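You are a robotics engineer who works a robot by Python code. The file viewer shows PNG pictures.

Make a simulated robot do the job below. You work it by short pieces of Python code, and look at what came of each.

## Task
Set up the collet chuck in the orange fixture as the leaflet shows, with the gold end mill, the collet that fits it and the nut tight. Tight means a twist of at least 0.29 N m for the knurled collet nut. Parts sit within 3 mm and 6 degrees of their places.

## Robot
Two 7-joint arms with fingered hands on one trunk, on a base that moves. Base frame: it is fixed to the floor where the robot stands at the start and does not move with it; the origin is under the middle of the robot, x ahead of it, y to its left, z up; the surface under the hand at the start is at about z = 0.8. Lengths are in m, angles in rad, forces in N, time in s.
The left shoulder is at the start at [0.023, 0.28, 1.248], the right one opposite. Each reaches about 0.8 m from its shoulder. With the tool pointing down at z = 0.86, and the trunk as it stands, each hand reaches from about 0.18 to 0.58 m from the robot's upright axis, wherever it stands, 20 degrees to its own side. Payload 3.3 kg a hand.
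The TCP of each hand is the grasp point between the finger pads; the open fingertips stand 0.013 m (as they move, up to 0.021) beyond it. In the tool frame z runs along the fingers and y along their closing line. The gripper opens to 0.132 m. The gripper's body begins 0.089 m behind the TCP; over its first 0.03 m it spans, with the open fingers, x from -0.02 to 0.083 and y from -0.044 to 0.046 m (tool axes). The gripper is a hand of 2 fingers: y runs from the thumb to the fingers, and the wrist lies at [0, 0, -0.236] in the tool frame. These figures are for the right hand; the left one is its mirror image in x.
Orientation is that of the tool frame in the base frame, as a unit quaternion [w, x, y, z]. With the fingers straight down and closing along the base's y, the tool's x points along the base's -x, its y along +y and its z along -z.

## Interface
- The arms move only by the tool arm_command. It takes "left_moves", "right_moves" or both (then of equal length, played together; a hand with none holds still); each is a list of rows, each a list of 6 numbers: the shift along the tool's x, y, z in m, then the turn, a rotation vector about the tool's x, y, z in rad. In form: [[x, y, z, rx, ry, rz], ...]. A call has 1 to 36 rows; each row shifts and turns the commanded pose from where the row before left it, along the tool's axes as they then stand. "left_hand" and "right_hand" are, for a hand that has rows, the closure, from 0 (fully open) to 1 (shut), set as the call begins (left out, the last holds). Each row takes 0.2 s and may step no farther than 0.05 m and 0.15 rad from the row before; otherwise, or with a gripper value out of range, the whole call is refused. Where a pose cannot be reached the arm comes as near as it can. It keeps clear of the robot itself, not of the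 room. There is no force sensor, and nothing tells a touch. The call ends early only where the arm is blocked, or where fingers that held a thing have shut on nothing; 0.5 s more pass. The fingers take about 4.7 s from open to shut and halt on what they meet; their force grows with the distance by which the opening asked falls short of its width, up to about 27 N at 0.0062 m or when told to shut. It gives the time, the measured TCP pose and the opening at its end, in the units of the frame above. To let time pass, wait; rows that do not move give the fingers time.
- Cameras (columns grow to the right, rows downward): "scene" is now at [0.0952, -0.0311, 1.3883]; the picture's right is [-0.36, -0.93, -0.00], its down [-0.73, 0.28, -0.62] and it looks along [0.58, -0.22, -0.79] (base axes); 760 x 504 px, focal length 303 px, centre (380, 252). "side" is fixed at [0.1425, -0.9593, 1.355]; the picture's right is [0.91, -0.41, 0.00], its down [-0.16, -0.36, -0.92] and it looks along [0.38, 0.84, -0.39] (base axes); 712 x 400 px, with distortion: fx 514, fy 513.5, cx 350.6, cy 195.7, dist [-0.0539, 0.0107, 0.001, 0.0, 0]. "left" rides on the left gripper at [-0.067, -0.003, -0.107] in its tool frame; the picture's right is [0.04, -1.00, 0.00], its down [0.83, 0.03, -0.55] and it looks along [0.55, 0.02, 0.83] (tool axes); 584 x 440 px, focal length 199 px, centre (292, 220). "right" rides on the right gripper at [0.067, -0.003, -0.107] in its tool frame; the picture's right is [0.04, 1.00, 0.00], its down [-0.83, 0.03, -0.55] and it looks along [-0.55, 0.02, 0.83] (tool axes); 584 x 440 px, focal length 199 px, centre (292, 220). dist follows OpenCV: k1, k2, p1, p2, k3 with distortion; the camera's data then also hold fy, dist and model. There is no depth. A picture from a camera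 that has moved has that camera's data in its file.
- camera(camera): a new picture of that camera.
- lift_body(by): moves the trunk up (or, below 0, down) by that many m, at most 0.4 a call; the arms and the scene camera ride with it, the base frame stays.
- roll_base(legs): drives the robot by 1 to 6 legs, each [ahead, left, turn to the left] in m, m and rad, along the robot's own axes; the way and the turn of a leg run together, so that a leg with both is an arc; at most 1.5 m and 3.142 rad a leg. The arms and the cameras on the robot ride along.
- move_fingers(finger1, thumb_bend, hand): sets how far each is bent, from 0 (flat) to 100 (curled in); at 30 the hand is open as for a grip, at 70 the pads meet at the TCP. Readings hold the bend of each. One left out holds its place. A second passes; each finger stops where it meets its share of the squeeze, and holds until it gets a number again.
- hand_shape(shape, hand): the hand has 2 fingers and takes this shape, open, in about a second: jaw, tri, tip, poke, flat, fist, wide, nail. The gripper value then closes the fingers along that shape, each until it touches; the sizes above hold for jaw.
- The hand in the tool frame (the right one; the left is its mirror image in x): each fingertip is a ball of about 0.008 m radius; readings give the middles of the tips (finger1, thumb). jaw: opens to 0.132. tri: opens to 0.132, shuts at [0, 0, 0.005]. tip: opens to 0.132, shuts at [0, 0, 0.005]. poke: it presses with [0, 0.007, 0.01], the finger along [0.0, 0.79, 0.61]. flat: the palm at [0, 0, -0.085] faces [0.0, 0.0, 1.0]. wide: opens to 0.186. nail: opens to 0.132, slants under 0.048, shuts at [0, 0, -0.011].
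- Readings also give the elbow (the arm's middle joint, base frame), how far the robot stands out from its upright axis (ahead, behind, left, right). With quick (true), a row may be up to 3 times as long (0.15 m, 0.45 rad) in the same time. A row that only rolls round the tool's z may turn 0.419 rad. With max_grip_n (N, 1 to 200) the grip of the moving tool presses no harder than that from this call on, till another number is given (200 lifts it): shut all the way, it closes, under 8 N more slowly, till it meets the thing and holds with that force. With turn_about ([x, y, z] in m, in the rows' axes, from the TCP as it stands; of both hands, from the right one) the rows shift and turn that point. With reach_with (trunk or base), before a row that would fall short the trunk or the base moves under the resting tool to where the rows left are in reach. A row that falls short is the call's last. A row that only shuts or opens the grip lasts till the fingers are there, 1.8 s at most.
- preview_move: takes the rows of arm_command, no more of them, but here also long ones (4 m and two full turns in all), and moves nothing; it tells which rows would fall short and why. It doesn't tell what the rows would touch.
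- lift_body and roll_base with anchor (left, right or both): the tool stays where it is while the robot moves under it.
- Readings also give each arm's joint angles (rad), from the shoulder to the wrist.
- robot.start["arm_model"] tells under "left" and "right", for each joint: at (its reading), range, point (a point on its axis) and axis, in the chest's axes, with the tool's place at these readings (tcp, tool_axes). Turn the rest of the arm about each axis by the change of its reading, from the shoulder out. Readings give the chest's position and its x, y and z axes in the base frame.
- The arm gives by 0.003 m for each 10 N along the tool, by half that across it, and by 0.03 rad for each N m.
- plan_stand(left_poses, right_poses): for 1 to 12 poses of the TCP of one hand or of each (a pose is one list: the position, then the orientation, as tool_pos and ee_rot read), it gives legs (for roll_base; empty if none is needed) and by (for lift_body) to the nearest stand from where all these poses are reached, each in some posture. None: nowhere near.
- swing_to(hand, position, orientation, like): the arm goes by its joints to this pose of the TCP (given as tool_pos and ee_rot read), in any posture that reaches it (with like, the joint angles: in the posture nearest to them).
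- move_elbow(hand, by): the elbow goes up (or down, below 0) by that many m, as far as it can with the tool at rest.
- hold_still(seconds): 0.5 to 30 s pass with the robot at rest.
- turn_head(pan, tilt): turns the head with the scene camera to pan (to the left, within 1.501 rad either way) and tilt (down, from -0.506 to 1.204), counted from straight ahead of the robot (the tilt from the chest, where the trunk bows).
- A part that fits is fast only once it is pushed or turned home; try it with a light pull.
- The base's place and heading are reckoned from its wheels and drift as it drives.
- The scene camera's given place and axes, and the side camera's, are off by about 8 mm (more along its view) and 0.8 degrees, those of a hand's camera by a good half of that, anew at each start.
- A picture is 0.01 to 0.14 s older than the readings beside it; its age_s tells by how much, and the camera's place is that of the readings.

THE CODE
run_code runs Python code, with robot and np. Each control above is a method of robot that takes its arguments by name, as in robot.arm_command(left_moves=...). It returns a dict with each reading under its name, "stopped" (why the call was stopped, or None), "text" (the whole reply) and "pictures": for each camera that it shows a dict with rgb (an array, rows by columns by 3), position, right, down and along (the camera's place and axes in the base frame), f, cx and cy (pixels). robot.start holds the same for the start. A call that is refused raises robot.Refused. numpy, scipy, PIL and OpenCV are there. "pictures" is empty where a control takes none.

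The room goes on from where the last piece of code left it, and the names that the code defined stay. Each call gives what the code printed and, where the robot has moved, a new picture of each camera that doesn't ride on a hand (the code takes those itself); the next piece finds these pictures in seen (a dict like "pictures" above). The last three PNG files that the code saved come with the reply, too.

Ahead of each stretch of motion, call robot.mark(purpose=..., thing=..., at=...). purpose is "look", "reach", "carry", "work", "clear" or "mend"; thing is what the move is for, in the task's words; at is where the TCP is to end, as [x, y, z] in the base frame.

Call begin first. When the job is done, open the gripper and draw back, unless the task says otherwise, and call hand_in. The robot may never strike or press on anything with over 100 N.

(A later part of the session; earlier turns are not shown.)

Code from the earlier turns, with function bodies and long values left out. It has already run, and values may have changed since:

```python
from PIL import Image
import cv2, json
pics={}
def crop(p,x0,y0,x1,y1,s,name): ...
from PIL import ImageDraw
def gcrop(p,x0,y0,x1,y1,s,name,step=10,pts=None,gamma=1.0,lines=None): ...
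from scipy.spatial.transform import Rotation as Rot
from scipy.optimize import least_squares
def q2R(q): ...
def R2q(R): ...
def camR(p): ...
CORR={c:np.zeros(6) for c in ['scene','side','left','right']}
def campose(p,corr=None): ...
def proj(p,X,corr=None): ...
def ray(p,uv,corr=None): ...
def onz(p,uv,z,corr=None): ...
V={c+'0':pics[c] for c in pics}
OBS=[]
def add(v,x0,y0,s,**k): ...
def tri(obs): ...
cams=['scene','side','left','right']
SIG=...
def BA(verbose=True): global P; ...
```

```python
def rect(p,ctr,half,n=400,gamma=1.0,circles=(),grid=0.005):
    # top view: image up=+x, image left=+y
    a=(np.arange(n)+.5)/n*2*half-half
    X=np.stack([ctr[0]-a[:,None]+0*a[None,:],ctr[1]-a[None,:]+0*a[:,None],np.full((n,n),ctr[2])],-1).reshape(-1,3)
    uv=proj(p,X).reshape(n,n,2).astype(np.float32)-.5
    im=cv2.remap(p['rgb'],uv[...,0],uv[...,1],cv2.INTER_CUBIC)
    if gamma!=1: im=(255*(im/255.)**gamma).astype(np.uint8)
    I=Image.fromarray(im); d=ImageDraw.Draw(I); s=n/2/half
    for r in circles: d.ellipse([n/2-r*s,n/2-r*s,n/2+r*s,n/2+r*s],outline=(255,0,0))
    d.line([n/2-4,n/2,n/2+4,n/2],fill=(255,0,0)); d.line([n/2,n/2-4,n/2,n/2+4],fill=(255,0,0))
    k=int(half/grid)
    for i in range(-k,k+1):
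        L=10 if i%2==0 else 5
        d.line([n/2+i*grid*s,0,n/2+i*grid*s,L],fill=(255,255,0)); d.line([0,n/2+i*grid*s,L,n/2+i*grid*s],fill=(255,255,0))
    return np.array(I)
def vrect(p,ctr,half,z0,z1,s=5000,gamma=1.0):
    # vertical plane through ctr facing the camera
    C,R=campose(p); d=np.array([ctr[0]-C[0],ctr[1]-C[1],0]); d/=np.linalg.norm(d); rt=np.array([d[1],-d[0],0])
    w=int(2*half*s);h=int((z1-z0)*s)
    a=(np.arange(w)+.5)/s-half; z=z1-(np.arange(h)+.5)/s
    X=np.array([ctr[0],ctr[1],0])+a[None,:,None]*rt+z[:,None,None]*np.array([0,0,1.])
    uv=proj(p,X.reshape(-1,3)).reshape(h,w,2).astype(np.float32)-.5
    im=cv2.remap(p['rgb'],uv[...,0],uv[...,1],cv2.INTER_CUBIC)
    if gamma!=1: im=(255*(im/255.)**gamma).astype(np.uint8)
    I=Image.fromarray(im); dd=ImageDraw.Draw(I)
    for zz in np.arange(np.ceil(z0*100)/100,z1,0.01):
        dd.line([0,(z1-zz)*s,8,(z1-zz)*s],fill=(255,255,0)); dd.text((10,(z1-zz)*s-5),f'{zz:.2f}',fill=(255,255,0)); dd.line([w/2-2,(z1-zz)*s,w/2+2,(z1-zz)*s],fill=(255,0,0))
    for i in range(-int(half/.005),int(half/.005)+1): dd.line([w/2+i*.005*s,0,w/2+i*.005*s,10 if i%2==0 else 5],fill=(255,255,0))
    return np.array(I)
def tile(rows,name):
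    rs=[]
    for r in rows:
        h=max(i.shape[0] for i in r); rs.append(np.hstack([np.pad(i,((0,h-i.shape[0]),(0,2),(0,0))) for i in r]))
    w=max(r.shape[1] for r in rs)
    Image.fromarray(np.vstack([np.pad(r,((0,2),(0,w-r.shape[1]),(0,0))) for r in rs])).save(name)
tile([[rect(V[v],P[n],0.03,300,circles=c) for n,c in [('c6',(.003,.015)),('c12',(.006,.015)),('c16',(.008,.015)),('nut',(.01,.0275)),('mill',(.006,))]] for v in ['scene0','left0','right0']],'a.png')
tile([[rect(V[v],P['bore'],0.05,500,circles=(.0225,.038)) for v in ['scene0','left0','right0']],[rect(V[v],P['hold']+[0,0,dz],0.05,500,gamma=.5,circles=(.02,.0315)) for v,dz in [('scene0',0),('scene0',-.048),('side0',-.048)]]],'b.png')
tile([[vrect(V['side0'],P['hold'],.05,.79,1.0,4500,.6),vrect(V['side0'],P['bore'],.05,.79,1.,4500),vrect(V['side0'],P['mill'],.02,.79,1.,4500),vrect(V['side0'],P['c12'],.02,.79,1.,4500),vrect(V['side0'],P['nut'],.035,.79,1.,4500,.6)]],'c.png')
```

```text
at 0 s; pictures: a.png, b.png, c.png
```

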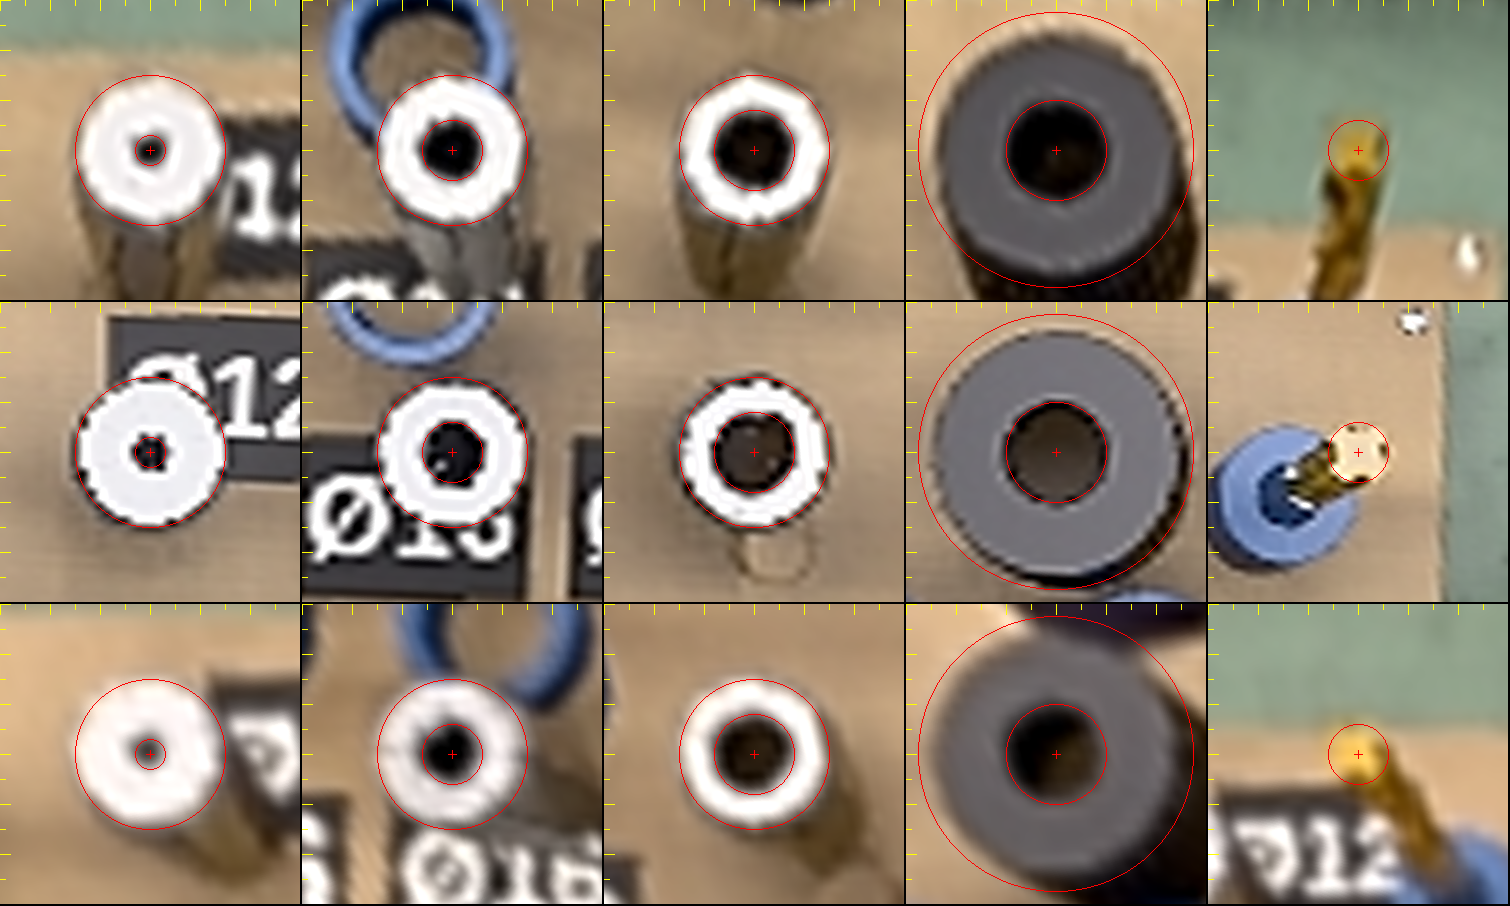

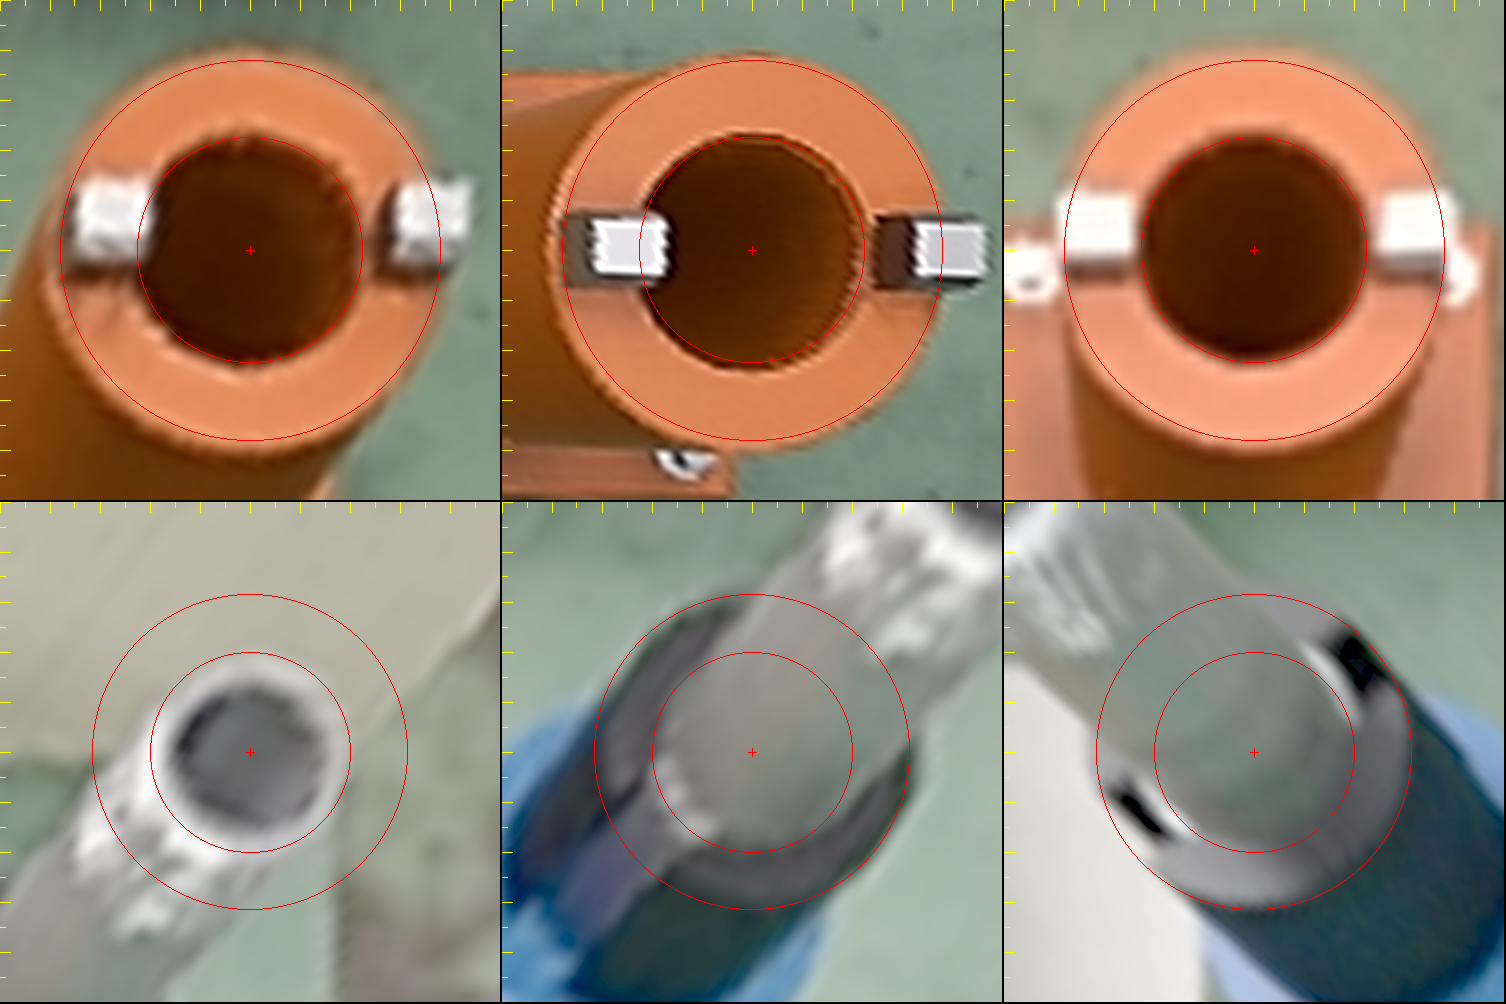

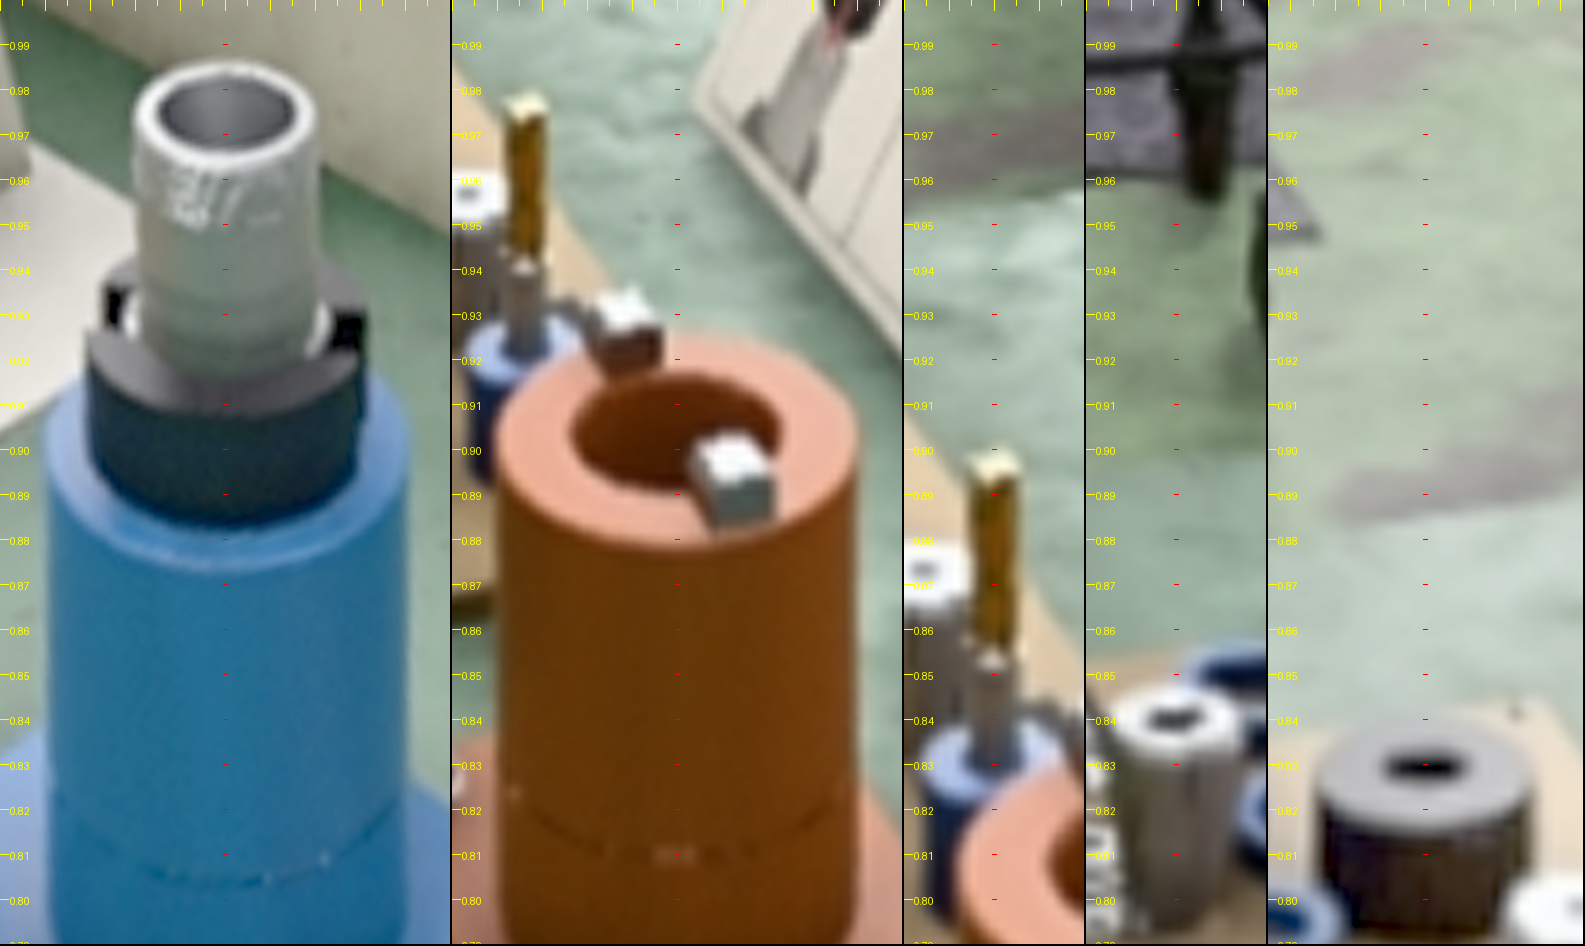

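```python
for n,a,b in [('leafBL',(200+303/5,90+882/5),(330+55/5,95+605/5)),('leafTL',(200+55/5,90+222/5),(330+343/5,95+46/5)),('leafTR',(200+1013/5,90+47/5),(330+957/5,95+322/5)),('leafBR',(200+1095/5,90+659/5),(330+523/5,95+1085/5))]:
    print(n,tri([('scene0',a),('side0',b)]))
print('table',onz(V['scene0'],(170,456),.795),onz(V['scene0'],(625,281),.795),onz(V['scene0'],(490,148),.795))
print('legs',onz(V['scene0'],(297,460),0),onz(V['scene0'],(497,372),0))
print('base', [onz(V['right0'],uv,z) for uv in [(292,78),(400,85)] for z in (.2,.3)])
print('col', [onz(V['left0'],uv,z) for uv in [(265,170),(330,170)] for z in (.3,.4,.5)])
def Rdown(yaw):  # yaw: turn about vertical from the start orientation (deg)
    return Rot.from_euler('z',yaw,degrees=True).as_matrix()@np.diag([-1.,1,-1])
def pose(p,yaw): return [float(x) for x in p]+R2q(Rdown(yaw))
H=P['hold'];F=P['bore']
rp=[pose([H[0],H[1],.95],-52),pose([H[0],H[1],1.09],-52),pose([F[0],F[1],1.09],-90),pose([F[0],F[1],.95],-90)]
lp=[pose([*P['c12'][:2],.83],0),pose([*P['nut'][:2],.82],0),pose([*P['mill'][:2],.88],0),pose([F[0],F[1],1.08],0),pose([F[0],F[1],.96],0)]
print(robot.plan_stand(right_poses=rp)['text'])
print(robot.plan_stand(left_poses=lp,right_poses=rp)['text'])
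gcrop(pics['side'],0,100,260,400,4,'a.png',step=20)
gcrop(pics['right'],230,210,400,345,7,'b.png',step=20)
Image.open('b.png').rotate(180).save('b.png')
```

```text
leafBL [0.5985 0.0811 0.7937]
leafTL [0.7477 0.08   1.0582]
leafTR [ 0.7447 -0.3425  1.059 ]
leafBR [ 0.5942 -0.3424  0.7945]
table [0.2603 0.2705 0.795 ] [ 0.2474 -0.709   0.795 ] [ 0.8225 -0.7223  0.795 ]
legs [0.2917 0.2258 0.    ] [ 0.293  -0.6725  0.    ]
base [array([ 0.2306, -0.2472,  0.2   ]), array([ 0.234 , -0.2465,  0.3   ]), array([0.236 , 0.2406, 0.2   ]), array([0.2389, 0.1964, 0.3   ])]
col [array([0.0665, 0.1641, 0.3   ]), array([0.1014, 0.1483, 0.4   ]), array([0.1362, 0.1325, 0.5   ]), array([ 0.0526, -0.1698,  0.3   ]), array([ 0.0889, -0.152 ,  0.4   ]), array([ 0.1251, -0.1343,  0.5   ])]
legs: [[0.15, -0.3, 0.0], [0.0, 0.0, 0.524]]
by: -0.2
legs: None
by: None
at 0 s; pictures: scene, side, a.png, b.png
```

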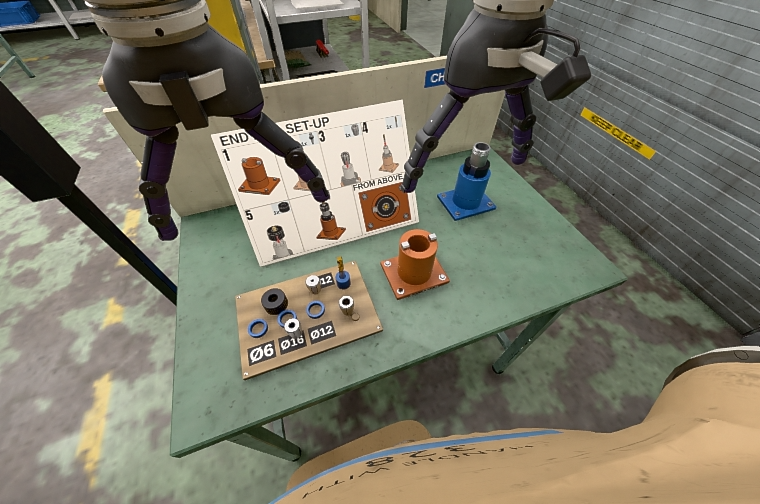

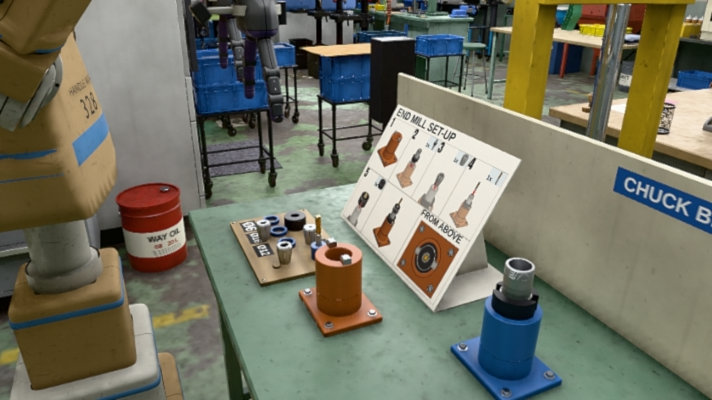

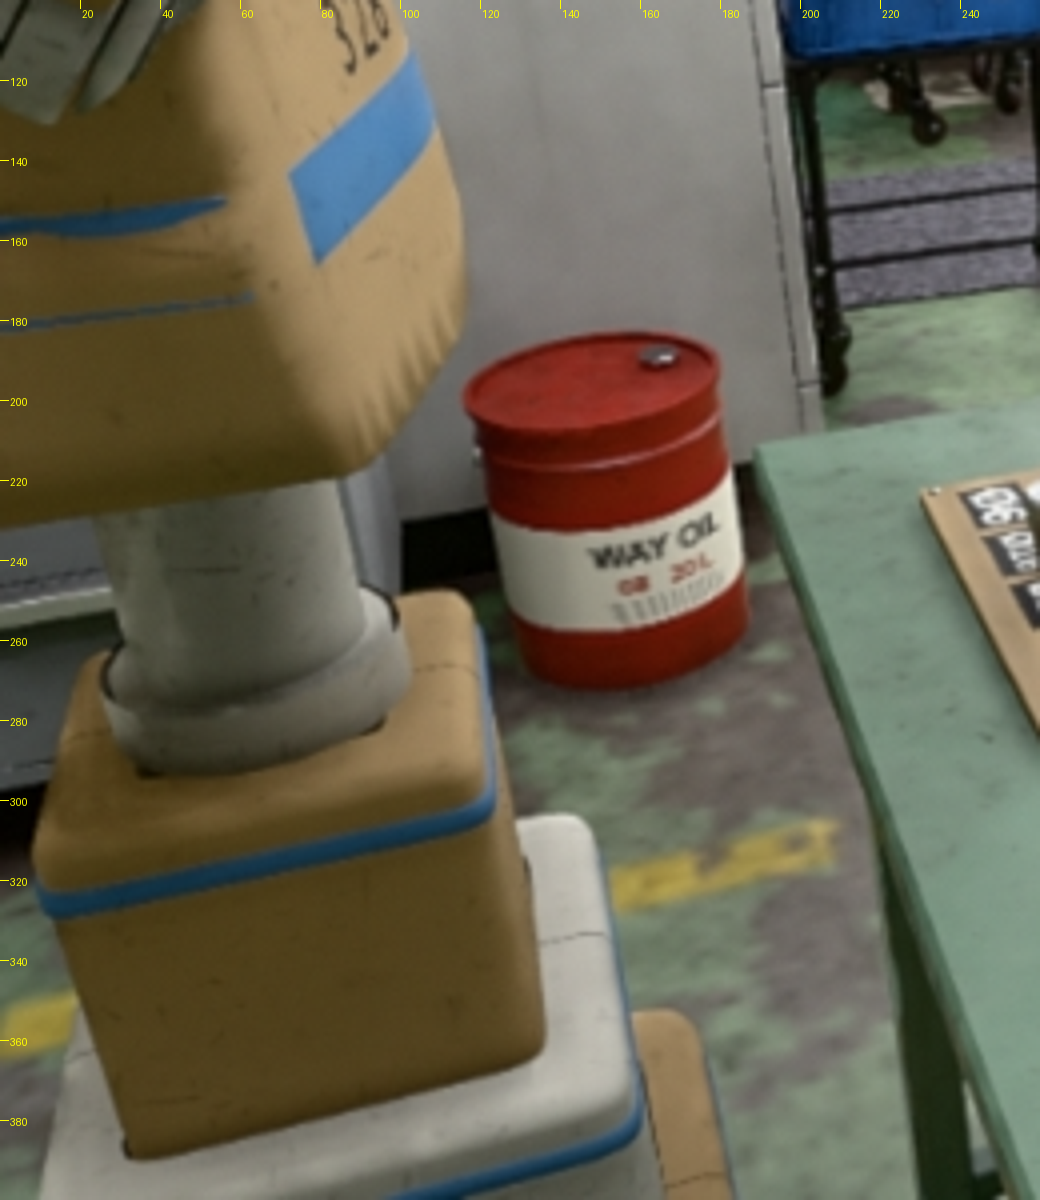

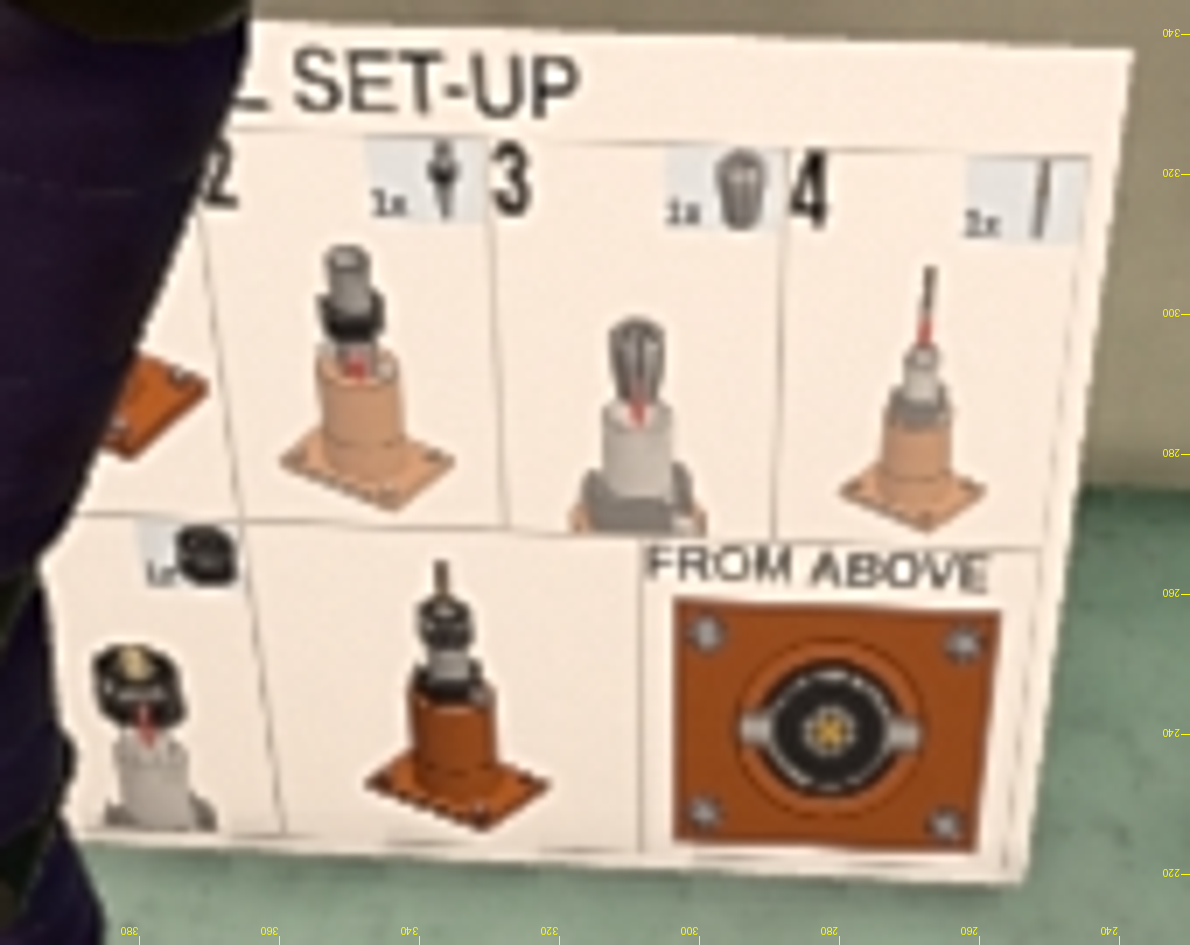

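```python
def ony(p,uv,y):
    C,d=ray(p,uv); return C+d*(y-C[1])/d[1]
print('chest',[ony(V['side0'],(116,165),y) for y in (-.05,0,.05,.1)])
print('chest low',[ony(V['side0'],(85,218),y) for y in (-.1,-.05)])
print('stage',[ony(V['side0'],(123,300),y) for y in (-.1,-.08)],[ony(V['side0'],(160,380),y) for y in (-.12,-.1)])
AM=robot.start['arm_model']
def fk(h,q,full=False):
    m=AM[h]; R=np.eye(3); t=np.zeros(3); ax=[];pt=[]
    for i in range(7):
        a=np.array(m['axis'][i]); a=a/np.linalg.norm(a); p=np.array(m['point'][i])
        ax.append(R@a); pt.append(R@p+t)
        th=q[i]-m['at'][i]; K=np.array([[0,-a[2],a[1]],[a[2],0,-a[0]],[-a[1],a[0],0]])
        Ri=np.eye(3)+np.sin(th)*K+(1-np.cos(th))*K@K
        t=t+R@(p-Ri@p); R=R@Ri
    pos=R@np.array(m['tcp'])+t; Rt=R@np.array(m['tool_axes']).T
    return (pos,Rt,np.array(ax),np.array(pt)) if full else (pos,Rt)
CH0=np.array(robot.start['chest position']); CR0=np.array(robot.start['chest axes']).T
for h in ['left','right']:
    p,R=fk(h,robot.start[h+'_joint angles']); print(h,CH0+CR0@p,robot.start[h+'_tool_pos'],(CR0@R)[:,2])
def ik(h,p,R,q0,it=60):
    rg=np.array(AM[h]['range']); q=np.array(q0,float); mid=rg.mean(1); hw=(rg[:,1]-rg[:,0])/2
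    for k in range(it):
        pos,Rt,ax,pt=fk(h,q,True)
        E=R@Rt.T; w=Rot.from_matrix(E).as_rotvec()
        e=np.r_[p-pos,0.3*w]
        J=np.vstack([np.cross(ax,pos-pt).T,0.3*ax.T])
        Jp=J.T@np.linalg.inv(J@J.T+1e-4*np.eye(6))
        u=(q-mid)/hw
        dq=Jp@e+(np.eye(7)-Jp@J)@(-0.3*u**7)*(k<it-8)
        n=np.abs(dq).max()
        if n>.4: dq*=.4/n
        q=np.clip(q+dq,rg[:,0],rg[:,1])
    return q,np.linalg.norm(e),np.min(np.minimum(q-rg[:,0],rg[:,1]-q))
def chk(h,poses,dx,dy,dz,th=0,q0=None,pr=False):
    q=robot.start[h+'_joint angles'] if q0 is None else q0; Rz=Rot.from_euler('z',th).as_matrix(); out=[]
    for p,R in poses:
        pc=CR0.T@(Rz.T@(np.array(p)-[dx,dy,dz])-CH0); Rc=CR0.T@Rz.T@R
        q,e,m=ik(h,pc,Rc,q,30); out.append(m if e<1e-3 else -e*10)
        if pr: print(np.round(p,3),q.round(2),round(e,4),round(m,2))
    return np.array(out)
rp=[([H[0],H[1],.95],Rdown(-52)),([H[0],H[1],1.08],Rdown(-52)),([F[0],F[1],1.08],Rdown(-90)),([F[0],F[1],.95],Rdown(-90))]
rp0=[([H[0],H[1],.95],Rdown(38)),([H[0],H[1],1.08],Rdown(38)),([F[0],F[1],1.08],Rdown(0)),([F[0],F[1],.95],Rdown(0))]
lp=[([*P['c12'][:2],.83],Rdown(0)),([*P['nut'][:2],.82],Rdown(0)),([*P['mill'][:2],.88],Rdown(0)),([F[0],F[1],1.08],Rdown(0)),([F[0],F[1],.96],Rdown(0))]
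import time;t=time.time()
for dx in (0.04,0.07):
  for dy in (-.2,-.3,-.4):
    for dz in (0.1,0,-.1,-.2):
        print(dx,dy,dz,chk('right',rp0,dx,dy,dz).round(2),chk('left',lp,dx,dy,dz).round(2))
print(time.time()-t)
```

```text
chest [array([ 0.1225, -0.05  ,  1.0451]), array([0.1212, 0.    , 1.0283]), array([0.1199, 0.05  , 1.0116]), array([0.1187, 0.1   , 0.9948])]
chest low [array([ 0.062 , -0.1   ,  0.9788]), array([ 0.0571, -0.05  ,  0.9572])]
stage [array([ 0.0924, -0.1   ,  0.8085]), array([ 0.0912, -0.08  ,  0.7959])] [array([ 0.1273, -0.12  ,  0.6246]), array([ 0.1269, -0.1   ,  0.6073])]
left [0.3423 0.0109 1.1891] [0.3468, 0.0091, 1.188] [ 0.0019 -0.0001 -1.    ]
right [ 0.3309 -0.2352  1.1816] [0.3345, -0.2375, 1.1806] [ 0.0036 -0.0002 -1.    ]
0.04 -0.2 0.1 [-2.35 -1.92  0.3   0.28] [ 0.45  0.51  0.33 -0.81 -1.23]
0.04 -0.2 0 [-1.9  -2.41  0.29  0.3 ] [ 0.32  0.35  0.29 -0.73 -0.85]
0.04 -0.2 -0.1 [-2.22 -2.3  -8.23 -1.99] [ 0.28  0.28  0.29 -0.66 -0.73]
0.04 -0.2 -0.2 [-2.82 -2.56 -0.38  0.21] [ 0.26  0.24  0.29 -1.09 -0.68]
0.04 -0.3 0.1 [-2.58 -1.97 -0.5  -0.96] [0.52 0.42 0.37 0.25 0.23]
0.04 -0.3 0 [-2.02 -2.21 -0.5  -0.55] [0.32 0.38 0.3  0.23 0.25]
0.04 -0.3 -0.1 [-2.1  -2.02 -0.57 -0.48] [0.22 0.26 0.27 0.11 0.24]
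0.04 -0.3 -0.2 [-2.22 -2.08 -0.76 -0.5 ] [ 0.16  0.18  0.25 -0.37  0.14]
0.04 -0.4 0.1 [-2.65 -2.48 -1.97 -2.39] [0.36 0.27 0.42 0.3  0.31]
0.04 -0.4 0 [-2.11 -1.91 -1.76 -2.02] [0.35 0.27 0.29 0.29 0.31]
0.04 -0.4 -0.1 [-1.94 -1.77 -1.64 -1.81] [0.17 0.27 0.23 0.26 0.3 ]
0.04 -0.4 -0.2 [-1.77 -1.85 -1.8  -1.74] [ 0.06  0.15  0.18 -0.57  0.26]
0.07 -0.2 0.1 [-0.95 -0.48  0.32  0.29] [ 0.43  0.49  0.32 -0.48 -0.85]
0.07 -0.2 0 [-0.36 -1.51  0.32  0.32] [ 0.31  0.33  0.3  -0.48 -0.51]
0.07 -0.2 -0.1 [-1.15 -2.64  0.26  0.33] [ 0.28  0.27  0.31 -0.52 -0.46]
0.07 -0.2 -0.2 [-2.34 -2.3  -0.65  0.3 ] [ 0.27  0.24  0.31 -0.55 -0.47]
0.07 -0.3 0.1 [-1.34 -0.65 -0.13 -0.48] [0.52 0.45 0.35 0.3  0.27]
0.07 -0.3 0 [-0.61 -1.35 -0.18 -0.16] [0.31 0.36 0.3  0.29 0.29]
0.07 -0.3 -0.1 [-1.08 -2.17 -0.33 -0.14] [0.21 0.24 0.28 0.2  0.29]
0.07 -0.3 -0.2 [-1.96 -1.87 -0.34 -0.28] [0.15 0.17 0.26 0.03 0.23]
0.07 -0.4 0.1 [-2.54 -1.6  -1.94 -2.41] [0.37 0.29 0.4  0.32 0.32]
0.07 -0.4 0 [-1.68 -1.76 -1.72 -2.04] [0.34 0.29 0.28 0.31 0.32]
0.07 -0.4 -0.1 [-1.66 -1.91 -1.61 -1.77] [0.13 0.23 0.22 0.26 0.31]
0.07 -0.4 -0.2 [-1.9  -1.71 -1.9  -1.62] [0.02 0.11 0.18 0.01 0.27]
2.088489294052124
at 0 s; pictures: none, as the robot has not moved
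```

```python
def ik(h,p,R,q0,w=0.002):
    rg=np.array(AM[h]['range']); mid=rg.mean(1); hw=(rg[:,1]-rg[:,0])/2
    def f(q):
        pos,Rt=fk(h,q); return np.r_[pos-p,0.3*Rot.from_matrix(Rt@R.T).as_rotvec(),w*((q-mid)/hw)**5]
    def jac(q):
        pos,Rt,ax,pt=fk(h,q,True)
        return np.vstack([np.cross(ax,pos-pt).T,0.3*ax.T,np.diag(w*5*((q-mid)/hw)**4/hw)])
    s=least_squares(f,np.clip(q0,rg[:,0]+1e-3,rg[:,1]-1e-3),jac,bounds=(rg[:,0],rg[:,1]),max_nfev=60)
    q=s.x
    return q,np.linalg.norm(s.fun[:6]),np.min(np.minimum(q-rg[:,0],rg[:,1]-q))
t=time.time()
for dx in (0.09,0.12):
  for dy in (-.15,-.2,-.25,-.3):
    for dz in (0.1,0,-.1):
        print(dx,dy,dz,chk('right',rp0,dx,dy,dz).round(2),chk('right',rp,dx,dy,dz).round(2),chk('left',lp,dx,dy,dz).round(2))
print(time.time()-t)
```

```text
0.09 -0.15 0.1 [-2.29 -2.84 -3.38 -2.63] [-2.27 -2.85 -3.68 -3.  ] [-6.37 -6.34 -6.37 -6.25 -6.47]
0.09 -0.15 0 [-2.7  -3.3  -4.02 -3.19] [-2.71 -3.36 -4.29 -3.51] [-6.25 -6.18 -6.24 -5.99 -6.29]
0.09 -0.15 -0.1 [-3.18 -3.69 -4.68 -3.82] [-3.2  -3.78 -4.91 -4.1 ] [-6.17 -6.05 -6.07 -5.73 -6.05]
0.09 -0.2 0.1 [-2.33 -2.9  -3.48 -2.78] [-2.32 -2.91 -3.8  -3.16] [-6.31 -6.3  -6.34 -6.18 -6.4 ]
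0.09 -0.2 0 [-2.76 -3.41 -4.09 -3.3 ] [-2.76 -3.42 -4.39 -3.63] [-6.18 -6.12 -6.2  -5.93 -6.22]
0.09 -0.2 -0.1 [-3.25 -3.91 -4.67 -3.91] [-3.26 -3.93 -5.   -4.21] [-6.1  -6.   -6.04 -5.67 -5.98]
0.09 -0.25 0.1 [-2.39 -2.96 -3.62 -2.98] [-2.38 -2.96 -3.95 -3.35] [-6.26 -6.25 -6.3  -6.13 -6.35]
0.09 -0.25 0 [-2.81 -3.46 -4.19 -3.45] [-2.82 -3.47 -4.52 -3.79] [-6.1  -6.06 -6.15 -5.9  -6.18]
0.09 -0.25 -0.1 [-3.3  -3.96 -4.74 -4.02] [-3.32 -3.97 -5.11 -4.34] [-6.03 -5.94 -6.02 -5.64 -5.95]
0.09 -0.3 0.1 [-2.47 -3.01 -3.79 -3.21] [-2.47 -3.02 -4.14 -3.58] [-6.21 -6.22 -6.25 -6.11 -6.31]
0.09 -0.3 0 [-2.87 -3.5  -4.33 -3.64] [-2.88 -3.51 -4.68 -3.99] [-6.05 -6.02 -6.1  -5.89 -6.14]
0.09 -0.3 -0.1 [-3.35 -3.99 -4.83 -4.17] [-3.36 -4.01 -5.24 -4.51] [-5.97 -5.9  -5.99 -5.65 -5.94]
0.12 -0.15 0.1 [-2.23 -2.84 -3.45 -2.68] [-2.24 -2.85 -3.75 -3.05] [-6.39 -6.34 -6.39 -6.28 -6.51]
0.12 -0.15 0 [-2.68 -3.25 -4.11 -3.25] [-2.69 -3.38 -4.39 -3.58] [-6.28 -6.19 -6.27 -6.02 -6.33]
0.12 -0.15 -0.1 [-3.14 -3.67 -4.75 -3.91] [-3.23 -3.76 -5.03 -4.19] [-6.22 -6.08 -6.1  -5.75 -6.08]
0.12 -0.2 0.1 [-2.29 -2.91 -3.55 -2.82] [-2.28 -2.92 -3.87 -3.2 ] [-6.34 -6.29 -6.36 -6.22 -6.43]
0.12 -0.2 0 [-2.75 -3.45 -4.18 -3.36] [-2.76 -3.46 -4.48 -3.7 ] [-6.21 -6.12 -6.23 -5.96 -6.26]
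0.12 -0.2 -0.1 [-3.29 -3.82 -4.79 -3.99] [-3.3  -3.99 -5.11 -4.29] [-6.15 -6.01 -6.08 -5.69 -6.02]
0.12 -0.25 0.1 [-2.34 -2.97 -3.68 -3.01] [-2.34 -2.98 -4.01 -3.39] [-6.28 -6.24 -6.31 -6.17 -6.39]
0.12 -0.25 0 [-2.81 -3.5  -4.28 -3.51] [-2.82 -3.52 -4.6  -3.85] [-6.13 -6.06 -6.18 -5.93 -6.22]
0.12 -0.25 -0.1 [-3.34 -4.03 -4.84 -4.1 ] [-3.35 -4.05 -5.21 -4.42] [-6.07 -5.95 -6.06 -5.67 -5.99]
0.12 -0.3 0.1 [-2.42 -3.02 -3.84 -3.24] [-2.42 -3.03 -4.19 -3.61] [-6.23 -6.21 -6.25 -6.15 -6.35]
0.12 -0.3 0 [-2.87 -3.55 -4.4  -3.68] [-2.88 -3.56 -4.74 -4.03] [-6.08 -6.02 -6.12 -5.94 -6.19]
0.12 -0.3 -0.1 [-3.39 -4.06 -4.93 -4.23] [-3.4  -4.08 -5.33 -4.57] [-6.01 -5.91 -6.03 -5.68 -5.98]
3.8030519485473633
at 0 s; pictures: none, as the robot has not moved
```

```python
def chk(h,poses,dx,dy,dz,th=0,q0=None,pr=False):
    q=robot.start[h+'_joint angles'] if q0 is None else q0; Rz=Rot.from_euler('z',th).as_matrix(); out=[]
    for p,R in poses:
        pc=CR0.T@(Rz.T@(np.array(p)-[dx,dy,dz])-CH0); Rc=CR0.T@Rz.T@R
        q,e,m=ik(h,pc,Rc,q); out.append(m if e<1e-3 else -e*10)
        if pr: print(np.round(p,3),q.round(2),round(e,4),round(m,2))
    return np.array(out)
t=time.time()
for dx in (0.09,0.12):
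  for dy in (-.15,-.2,-.25,-.3):
    for dz in (0.15,0.07,0,-.1):
        print(dx,dy,dz,chk('right',rp0,dx,dy,dz).round(2),chk('right',rp,dx,dy,dz).round(2),chk('left',lp,dx,dy,dz).round(2))
print(time.time()-t)
```

```text
0.09 -0.15 0.15 [-0.07  0.2   0.37  0.35] [-0.07  0.2  -0.11  0.12] [ 0.46  0.55  0.22 -0.42 -0.48]
0.09 -0.15 0.07 [0.15 0.04 0.39 0.36] [ 0.15  0.04 -0.19  0.  ] [ 0.37  0.41  0.29 -0.4  -0.44]
0.09 -0.15 0 [ 0.18 -0.1   0.38  0.38] [ 0.18 -0.1  -0.13 -0.15] [ 0.35  0.36  0.32 -0.41 -0.41]
0.09 -0.15 -0.1 [-0.04 -0.39  0.33  0.39] [-0.04 -0.39  0.01 -0.17] [ 0.36  0.34  0.34 -0.44 -0.41]
0.09 -0.2 0.15 [-0.04  0.26  0.35  0.32] [-0.04  0.26 -0.12  0.13] [ 0.5   0.57  0.38 -0.09 -0.17]
0.09 -0.2 0.07 [0.24 0.13 0.37 0.34] [ 0.24  0.13 -0.19  0.  ] [ 0.38  0.43  0.35 -0.08 -0.11]
0.09 -0.2 0 [ 0.25 -0.06  0.37  0.36] [ 0.25 -0.06 -0.14 -0.15] [ 0.34  0.36  0.36 -0.09 -0.08]
0.09 -0.2 -0.1 [ 0.   -0.34  0.31  0.37] [ 0.   -0.34  0.01 -0.17] [ 0.3   0.32  0.37 -0.14 -0.09]
0.09 -0.25 0.15 [-0.05  0.27  0.19  0.15] [-0.05  0.27 -0.06  0.16] [0.56 0.51 0.41 0.13 0.09]
0.09 -0.25 0.07 [0.23 0.14 0.2  0.17] [ 0.23  0.14 -0.13  0.  ] [0.39 0.46 0.36 0.14 0.12]
0.09 -0.25 0 [ 0.25 -0.04  0.2   0.19] [ 0.25 -0.04 -0.08 -0.09] [0.33 0.36 0.36 0.14 0.14]
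0.09 -0.25 -0.1 [ 0.02 -0.32  0.13  0.2 ] [ 0.02 -0.32  0.04 -0.12] [0.28 0.3  0.36 0.07 0.14]
0.09 -0.3 0.15 [-0.1   0.19  0.   -0.07] [-0.1   0.19  0.   -0.07] [0.54 0.43 0.43 0.3  0.27]
0.09 -0.3 0.07 [0.11 0.1  0.01 0.  ] [ 0.11  0.1  -0.02  0.  ] [0.42 0.5  0.36 0.31 0.29]
0.09 -0.3 0 [ 0.18 -0.06  0.01  0.  ] [ 0.19 -0.06  0.    0.  ] [0.33 0.37 0.35 0.32 0.3 ]
0.09 -0.3 -0.1 [ 0.   -0.33 -0.04  0.01] [ 0.   -0.33 -0.13  0.  ] [0.25 0.28 0.33 0.25 0.32]
0.12 -0.15 0.15 [0.36 0.26 0.38 0.35] [ 0.36  0.26 -0.31  0.  ] [ 0.44  0.53  0.29 -0.37 -0.42]
0.12 -0.15 0.07 [0.29 0.21 0.4  0.37] [ 0.29  0.21 -0.39 -0.19] [ 0.36  0.4   0.33 -0.35 -0.38]
0.12 -0.15 0 [0.25 0.08 0.4  0.39] [ 0.25  0.08 -0.34 -0.35] [ 0.34  0.36  0.34 -0.34 -0.36]
0.12 -0.15 -0.1 [ 0.16 -0.23  0.34  0.4 ] [ 0.16 -0.23 -0.07 -0.37] [ 0.23  0.34  0.36 -0.36 -0.34]
0.12 -0.2 0.15 [0.34 0.27 0.36 0.33] [ 0.34  0.27 -0.33  0.  ] [ 0.49  0.58  0.37 -0.03 -0.09]
0.12 -0.2 0.07 [0.3  0.24 0.39 0.35] [ 0.29  0.23 -0.4  -0.2 ] [ 0.37  0.41  0.36 -0.01 -0.04]
0.12 -0.2 0 [0.26 0.14 0.4  0.37] [ 0.26  0.14 -0.34 -0.36] [ 0.33  0.35  0.36 -0.02 -0.02]
0.12 -0.2 -0.1 [ 0.21 -0.17  0.36  0.4 ] [ 0.21 -0.17 -0.07 -0.38] [ 0.17  0.32  0.39 -0.05 -0.01]
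0.12 -0.25 0.15 [0.33 0.28 0.2  0.18] [ 0.33  0.28 -0.27  0.05] [0.56 0.54 0.4  0.15 0.12]
0.12 -0.25 0.07 [0.3  0.26 0.23 0.19] [ 0.3   0.25 -0.34 -0.15] [0.38 0.44 0.36 0.17 0.14]
0.12 -0.25 0 [0.28 0.17 0.24 0.21] [ 0.28  0.17 -0.28 -0.3 ] [0.32 0.35 0.36 0.18 0.16]
0.12 -0.25 -0.1 [ 0.24 -0.15  0.2   0.23] [ 0.24 -0.15 -0.01 -0.32] [0.15 0.29 0.37 0.14 0.18]
0.12 -0.3 0.15 [0.35 0.29 0.03 0.  ] [ 0.35  0.29 -0.14  0.  ] [0.55 0.45 0.42 0.31 0.29]
0.12 -0.3 0.07 [0.3  0.27 0.05 0.02] [ 0.3   0.27 -0.22 -0.02] [0.42 0.48 0.36 0.33 0.3 ]
0.12 -0.3 0 [0.28 0.18 0.06 0.03] [ 0.28  0.18 -0.16 -0.18] [0.32 0.36 0.35 0.35 0.32]
0.12 -0.3 -0.1 [ 0.25 -0.15  0.02  0.06] [ 0.25 -0.15 -0.05 -0.2 ] [0.17 0.26 0.34 0.32 0.35]
5.689401388168335
at 0 s; pictures: none, as the robot has not moved
```

```python
S=robot.start
def tp(S,h): return np.array(S[h+'_tool_pos']),q2R(S[h+'_ee_rot'])
def tips(S,h):
    p,R=tp(S,h); return [p+R@np.array(t) for t in S[h+'_fingertips']]
def ball(p,X,r,n=24):
    C,_=campose(p); d=X-C; d/=np.linalg.norm(d); a=np.cross(d,[0.3,0.2,1]); a/=np.linalg.norm(a); b=np.cross(d,a)
    th=np.linspace(0,2*np.pi,n,endpoint=False)
    return proj(p,X+r*(np.cos(th)[:,None]*a+np.sin(th)[:,None]*b))
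def zoom(p,uv,half,s,pts=None,gamma=1.):
    Hh,W=p['rgb'].shape[:2]
    x0=int(np.clip(uv[0]-half,0,W-2*half)); y0=int(np.clip(uv[1]-half,0,Hh-2*half))
    gcrop(p,x0,y0,x0+2*half,y0+2*half,s,'/tmp/z.bmp',pts=pts,gamma=gamma); return np.array(Image.open('/tmp/z.bmp'))
rows=[]
for vs in [('left0','right0'),('scene0','scene0'),('side0','side0')]:
    rows.append([zoom(V[v],proj(V[v],X),32,6,ball(V[v],X,.008),.6) for v,h in zip(vs,['left','right']) for X in tips(S,h)])
tile(rows,'a.png')
```

```text
at 0 s; pictures: a.png
```

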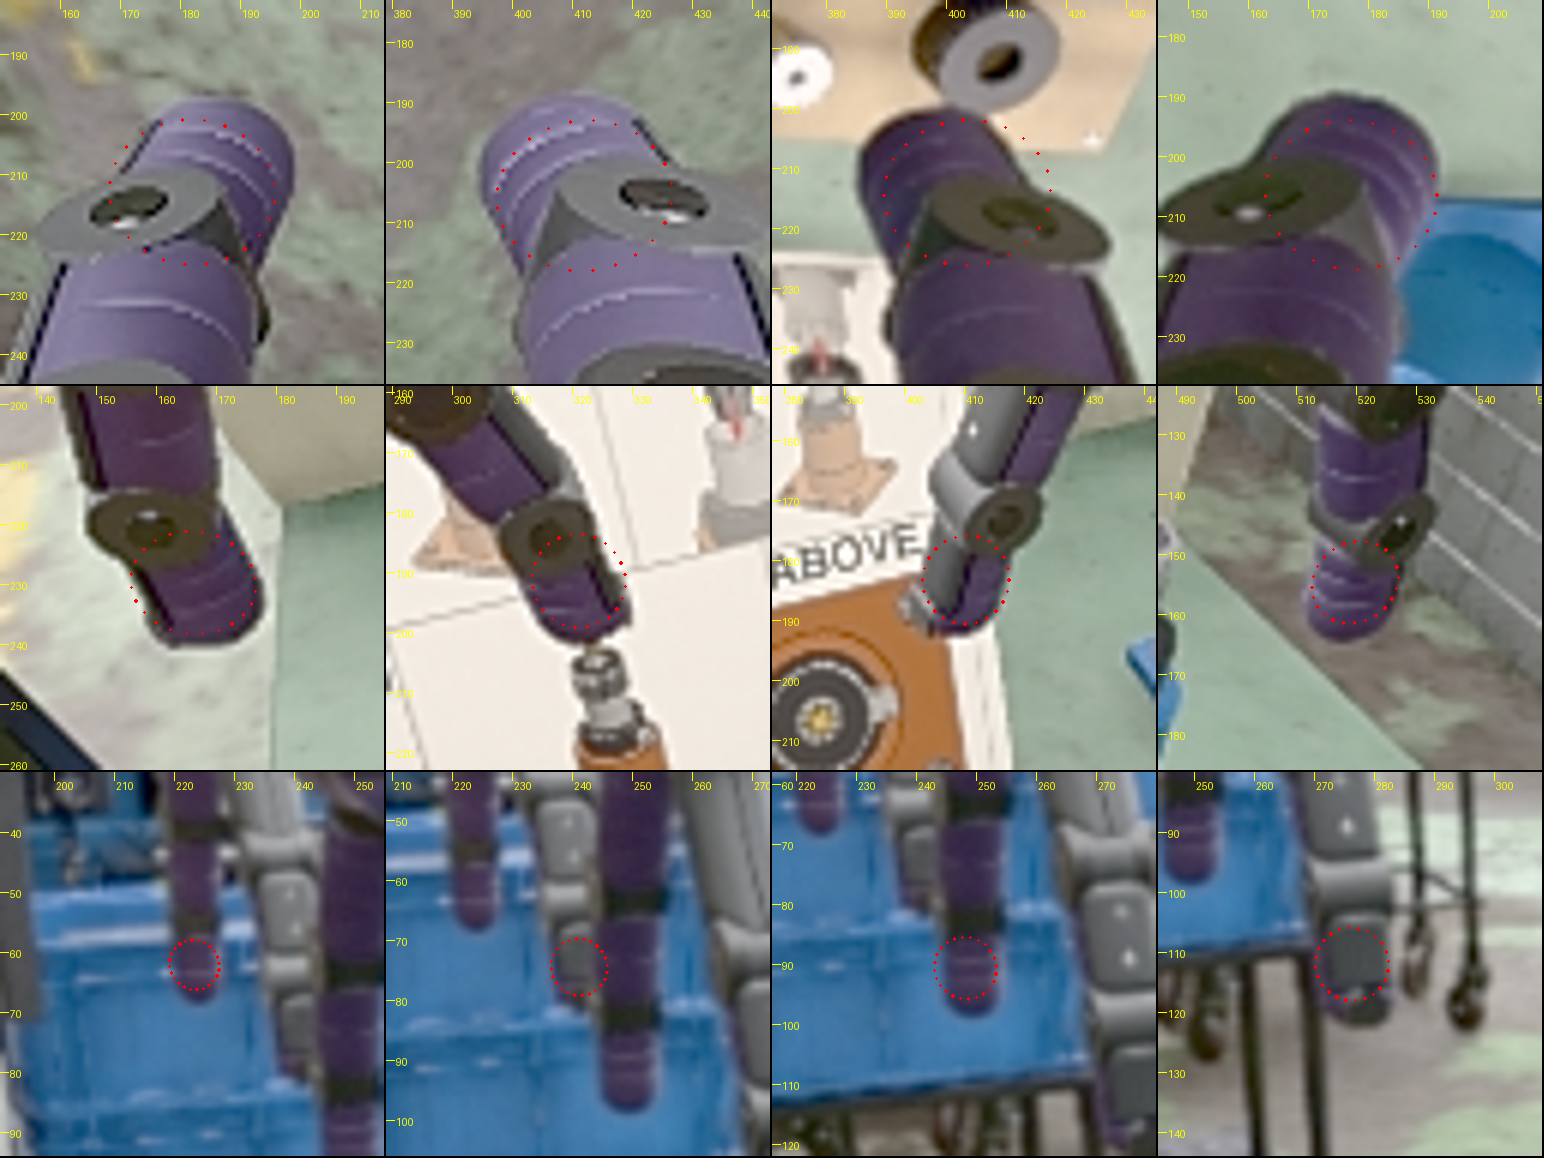

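```python
gcrop(pics['scene'],200,390,460,504,5,'a.png',step=20,gamma=.6)
gcrop(pics['right'],270,0,480,110,6,'b.png',step=20,gamma=.7)
gcrop(pics['left'],220,140,380,240,7,'c.png',step=20,gamma=.7)
for z in (.1,.15,.2,.25): print(z,[onz(V['scene0'],uv,z) for uv in [(320,452),(410,421),(288,485)]])
```

```text
0.1 [array([0.2715, 0.1255, 0.1   ]), array([ 0.245 , -0.2156,  0.1   ]), array([0.2191, 0.2496, 0.1   ])]
0.15 [array([0.2647, 0.1193, 0.15  ]), array([ 0.2392, -0.2087,  0.15  ]), array([0.2143, 0.2386, 0.15  ])]
0.2 [array([0.2579, 0.1131, 0.2   ]), array([ 0.2334, -0.2017,  0.2   ]), array([0.2096, 0.2276, 0.2   ])]
0.25 [array([0.2511, 0.1069, 0.25  ]), array([ 0.2277, -0.1947,  0.25  ]), array([0.2048, 0.2166, 0.25  ])]
at 0 s; pictures: a.png, b.png, c.png
```

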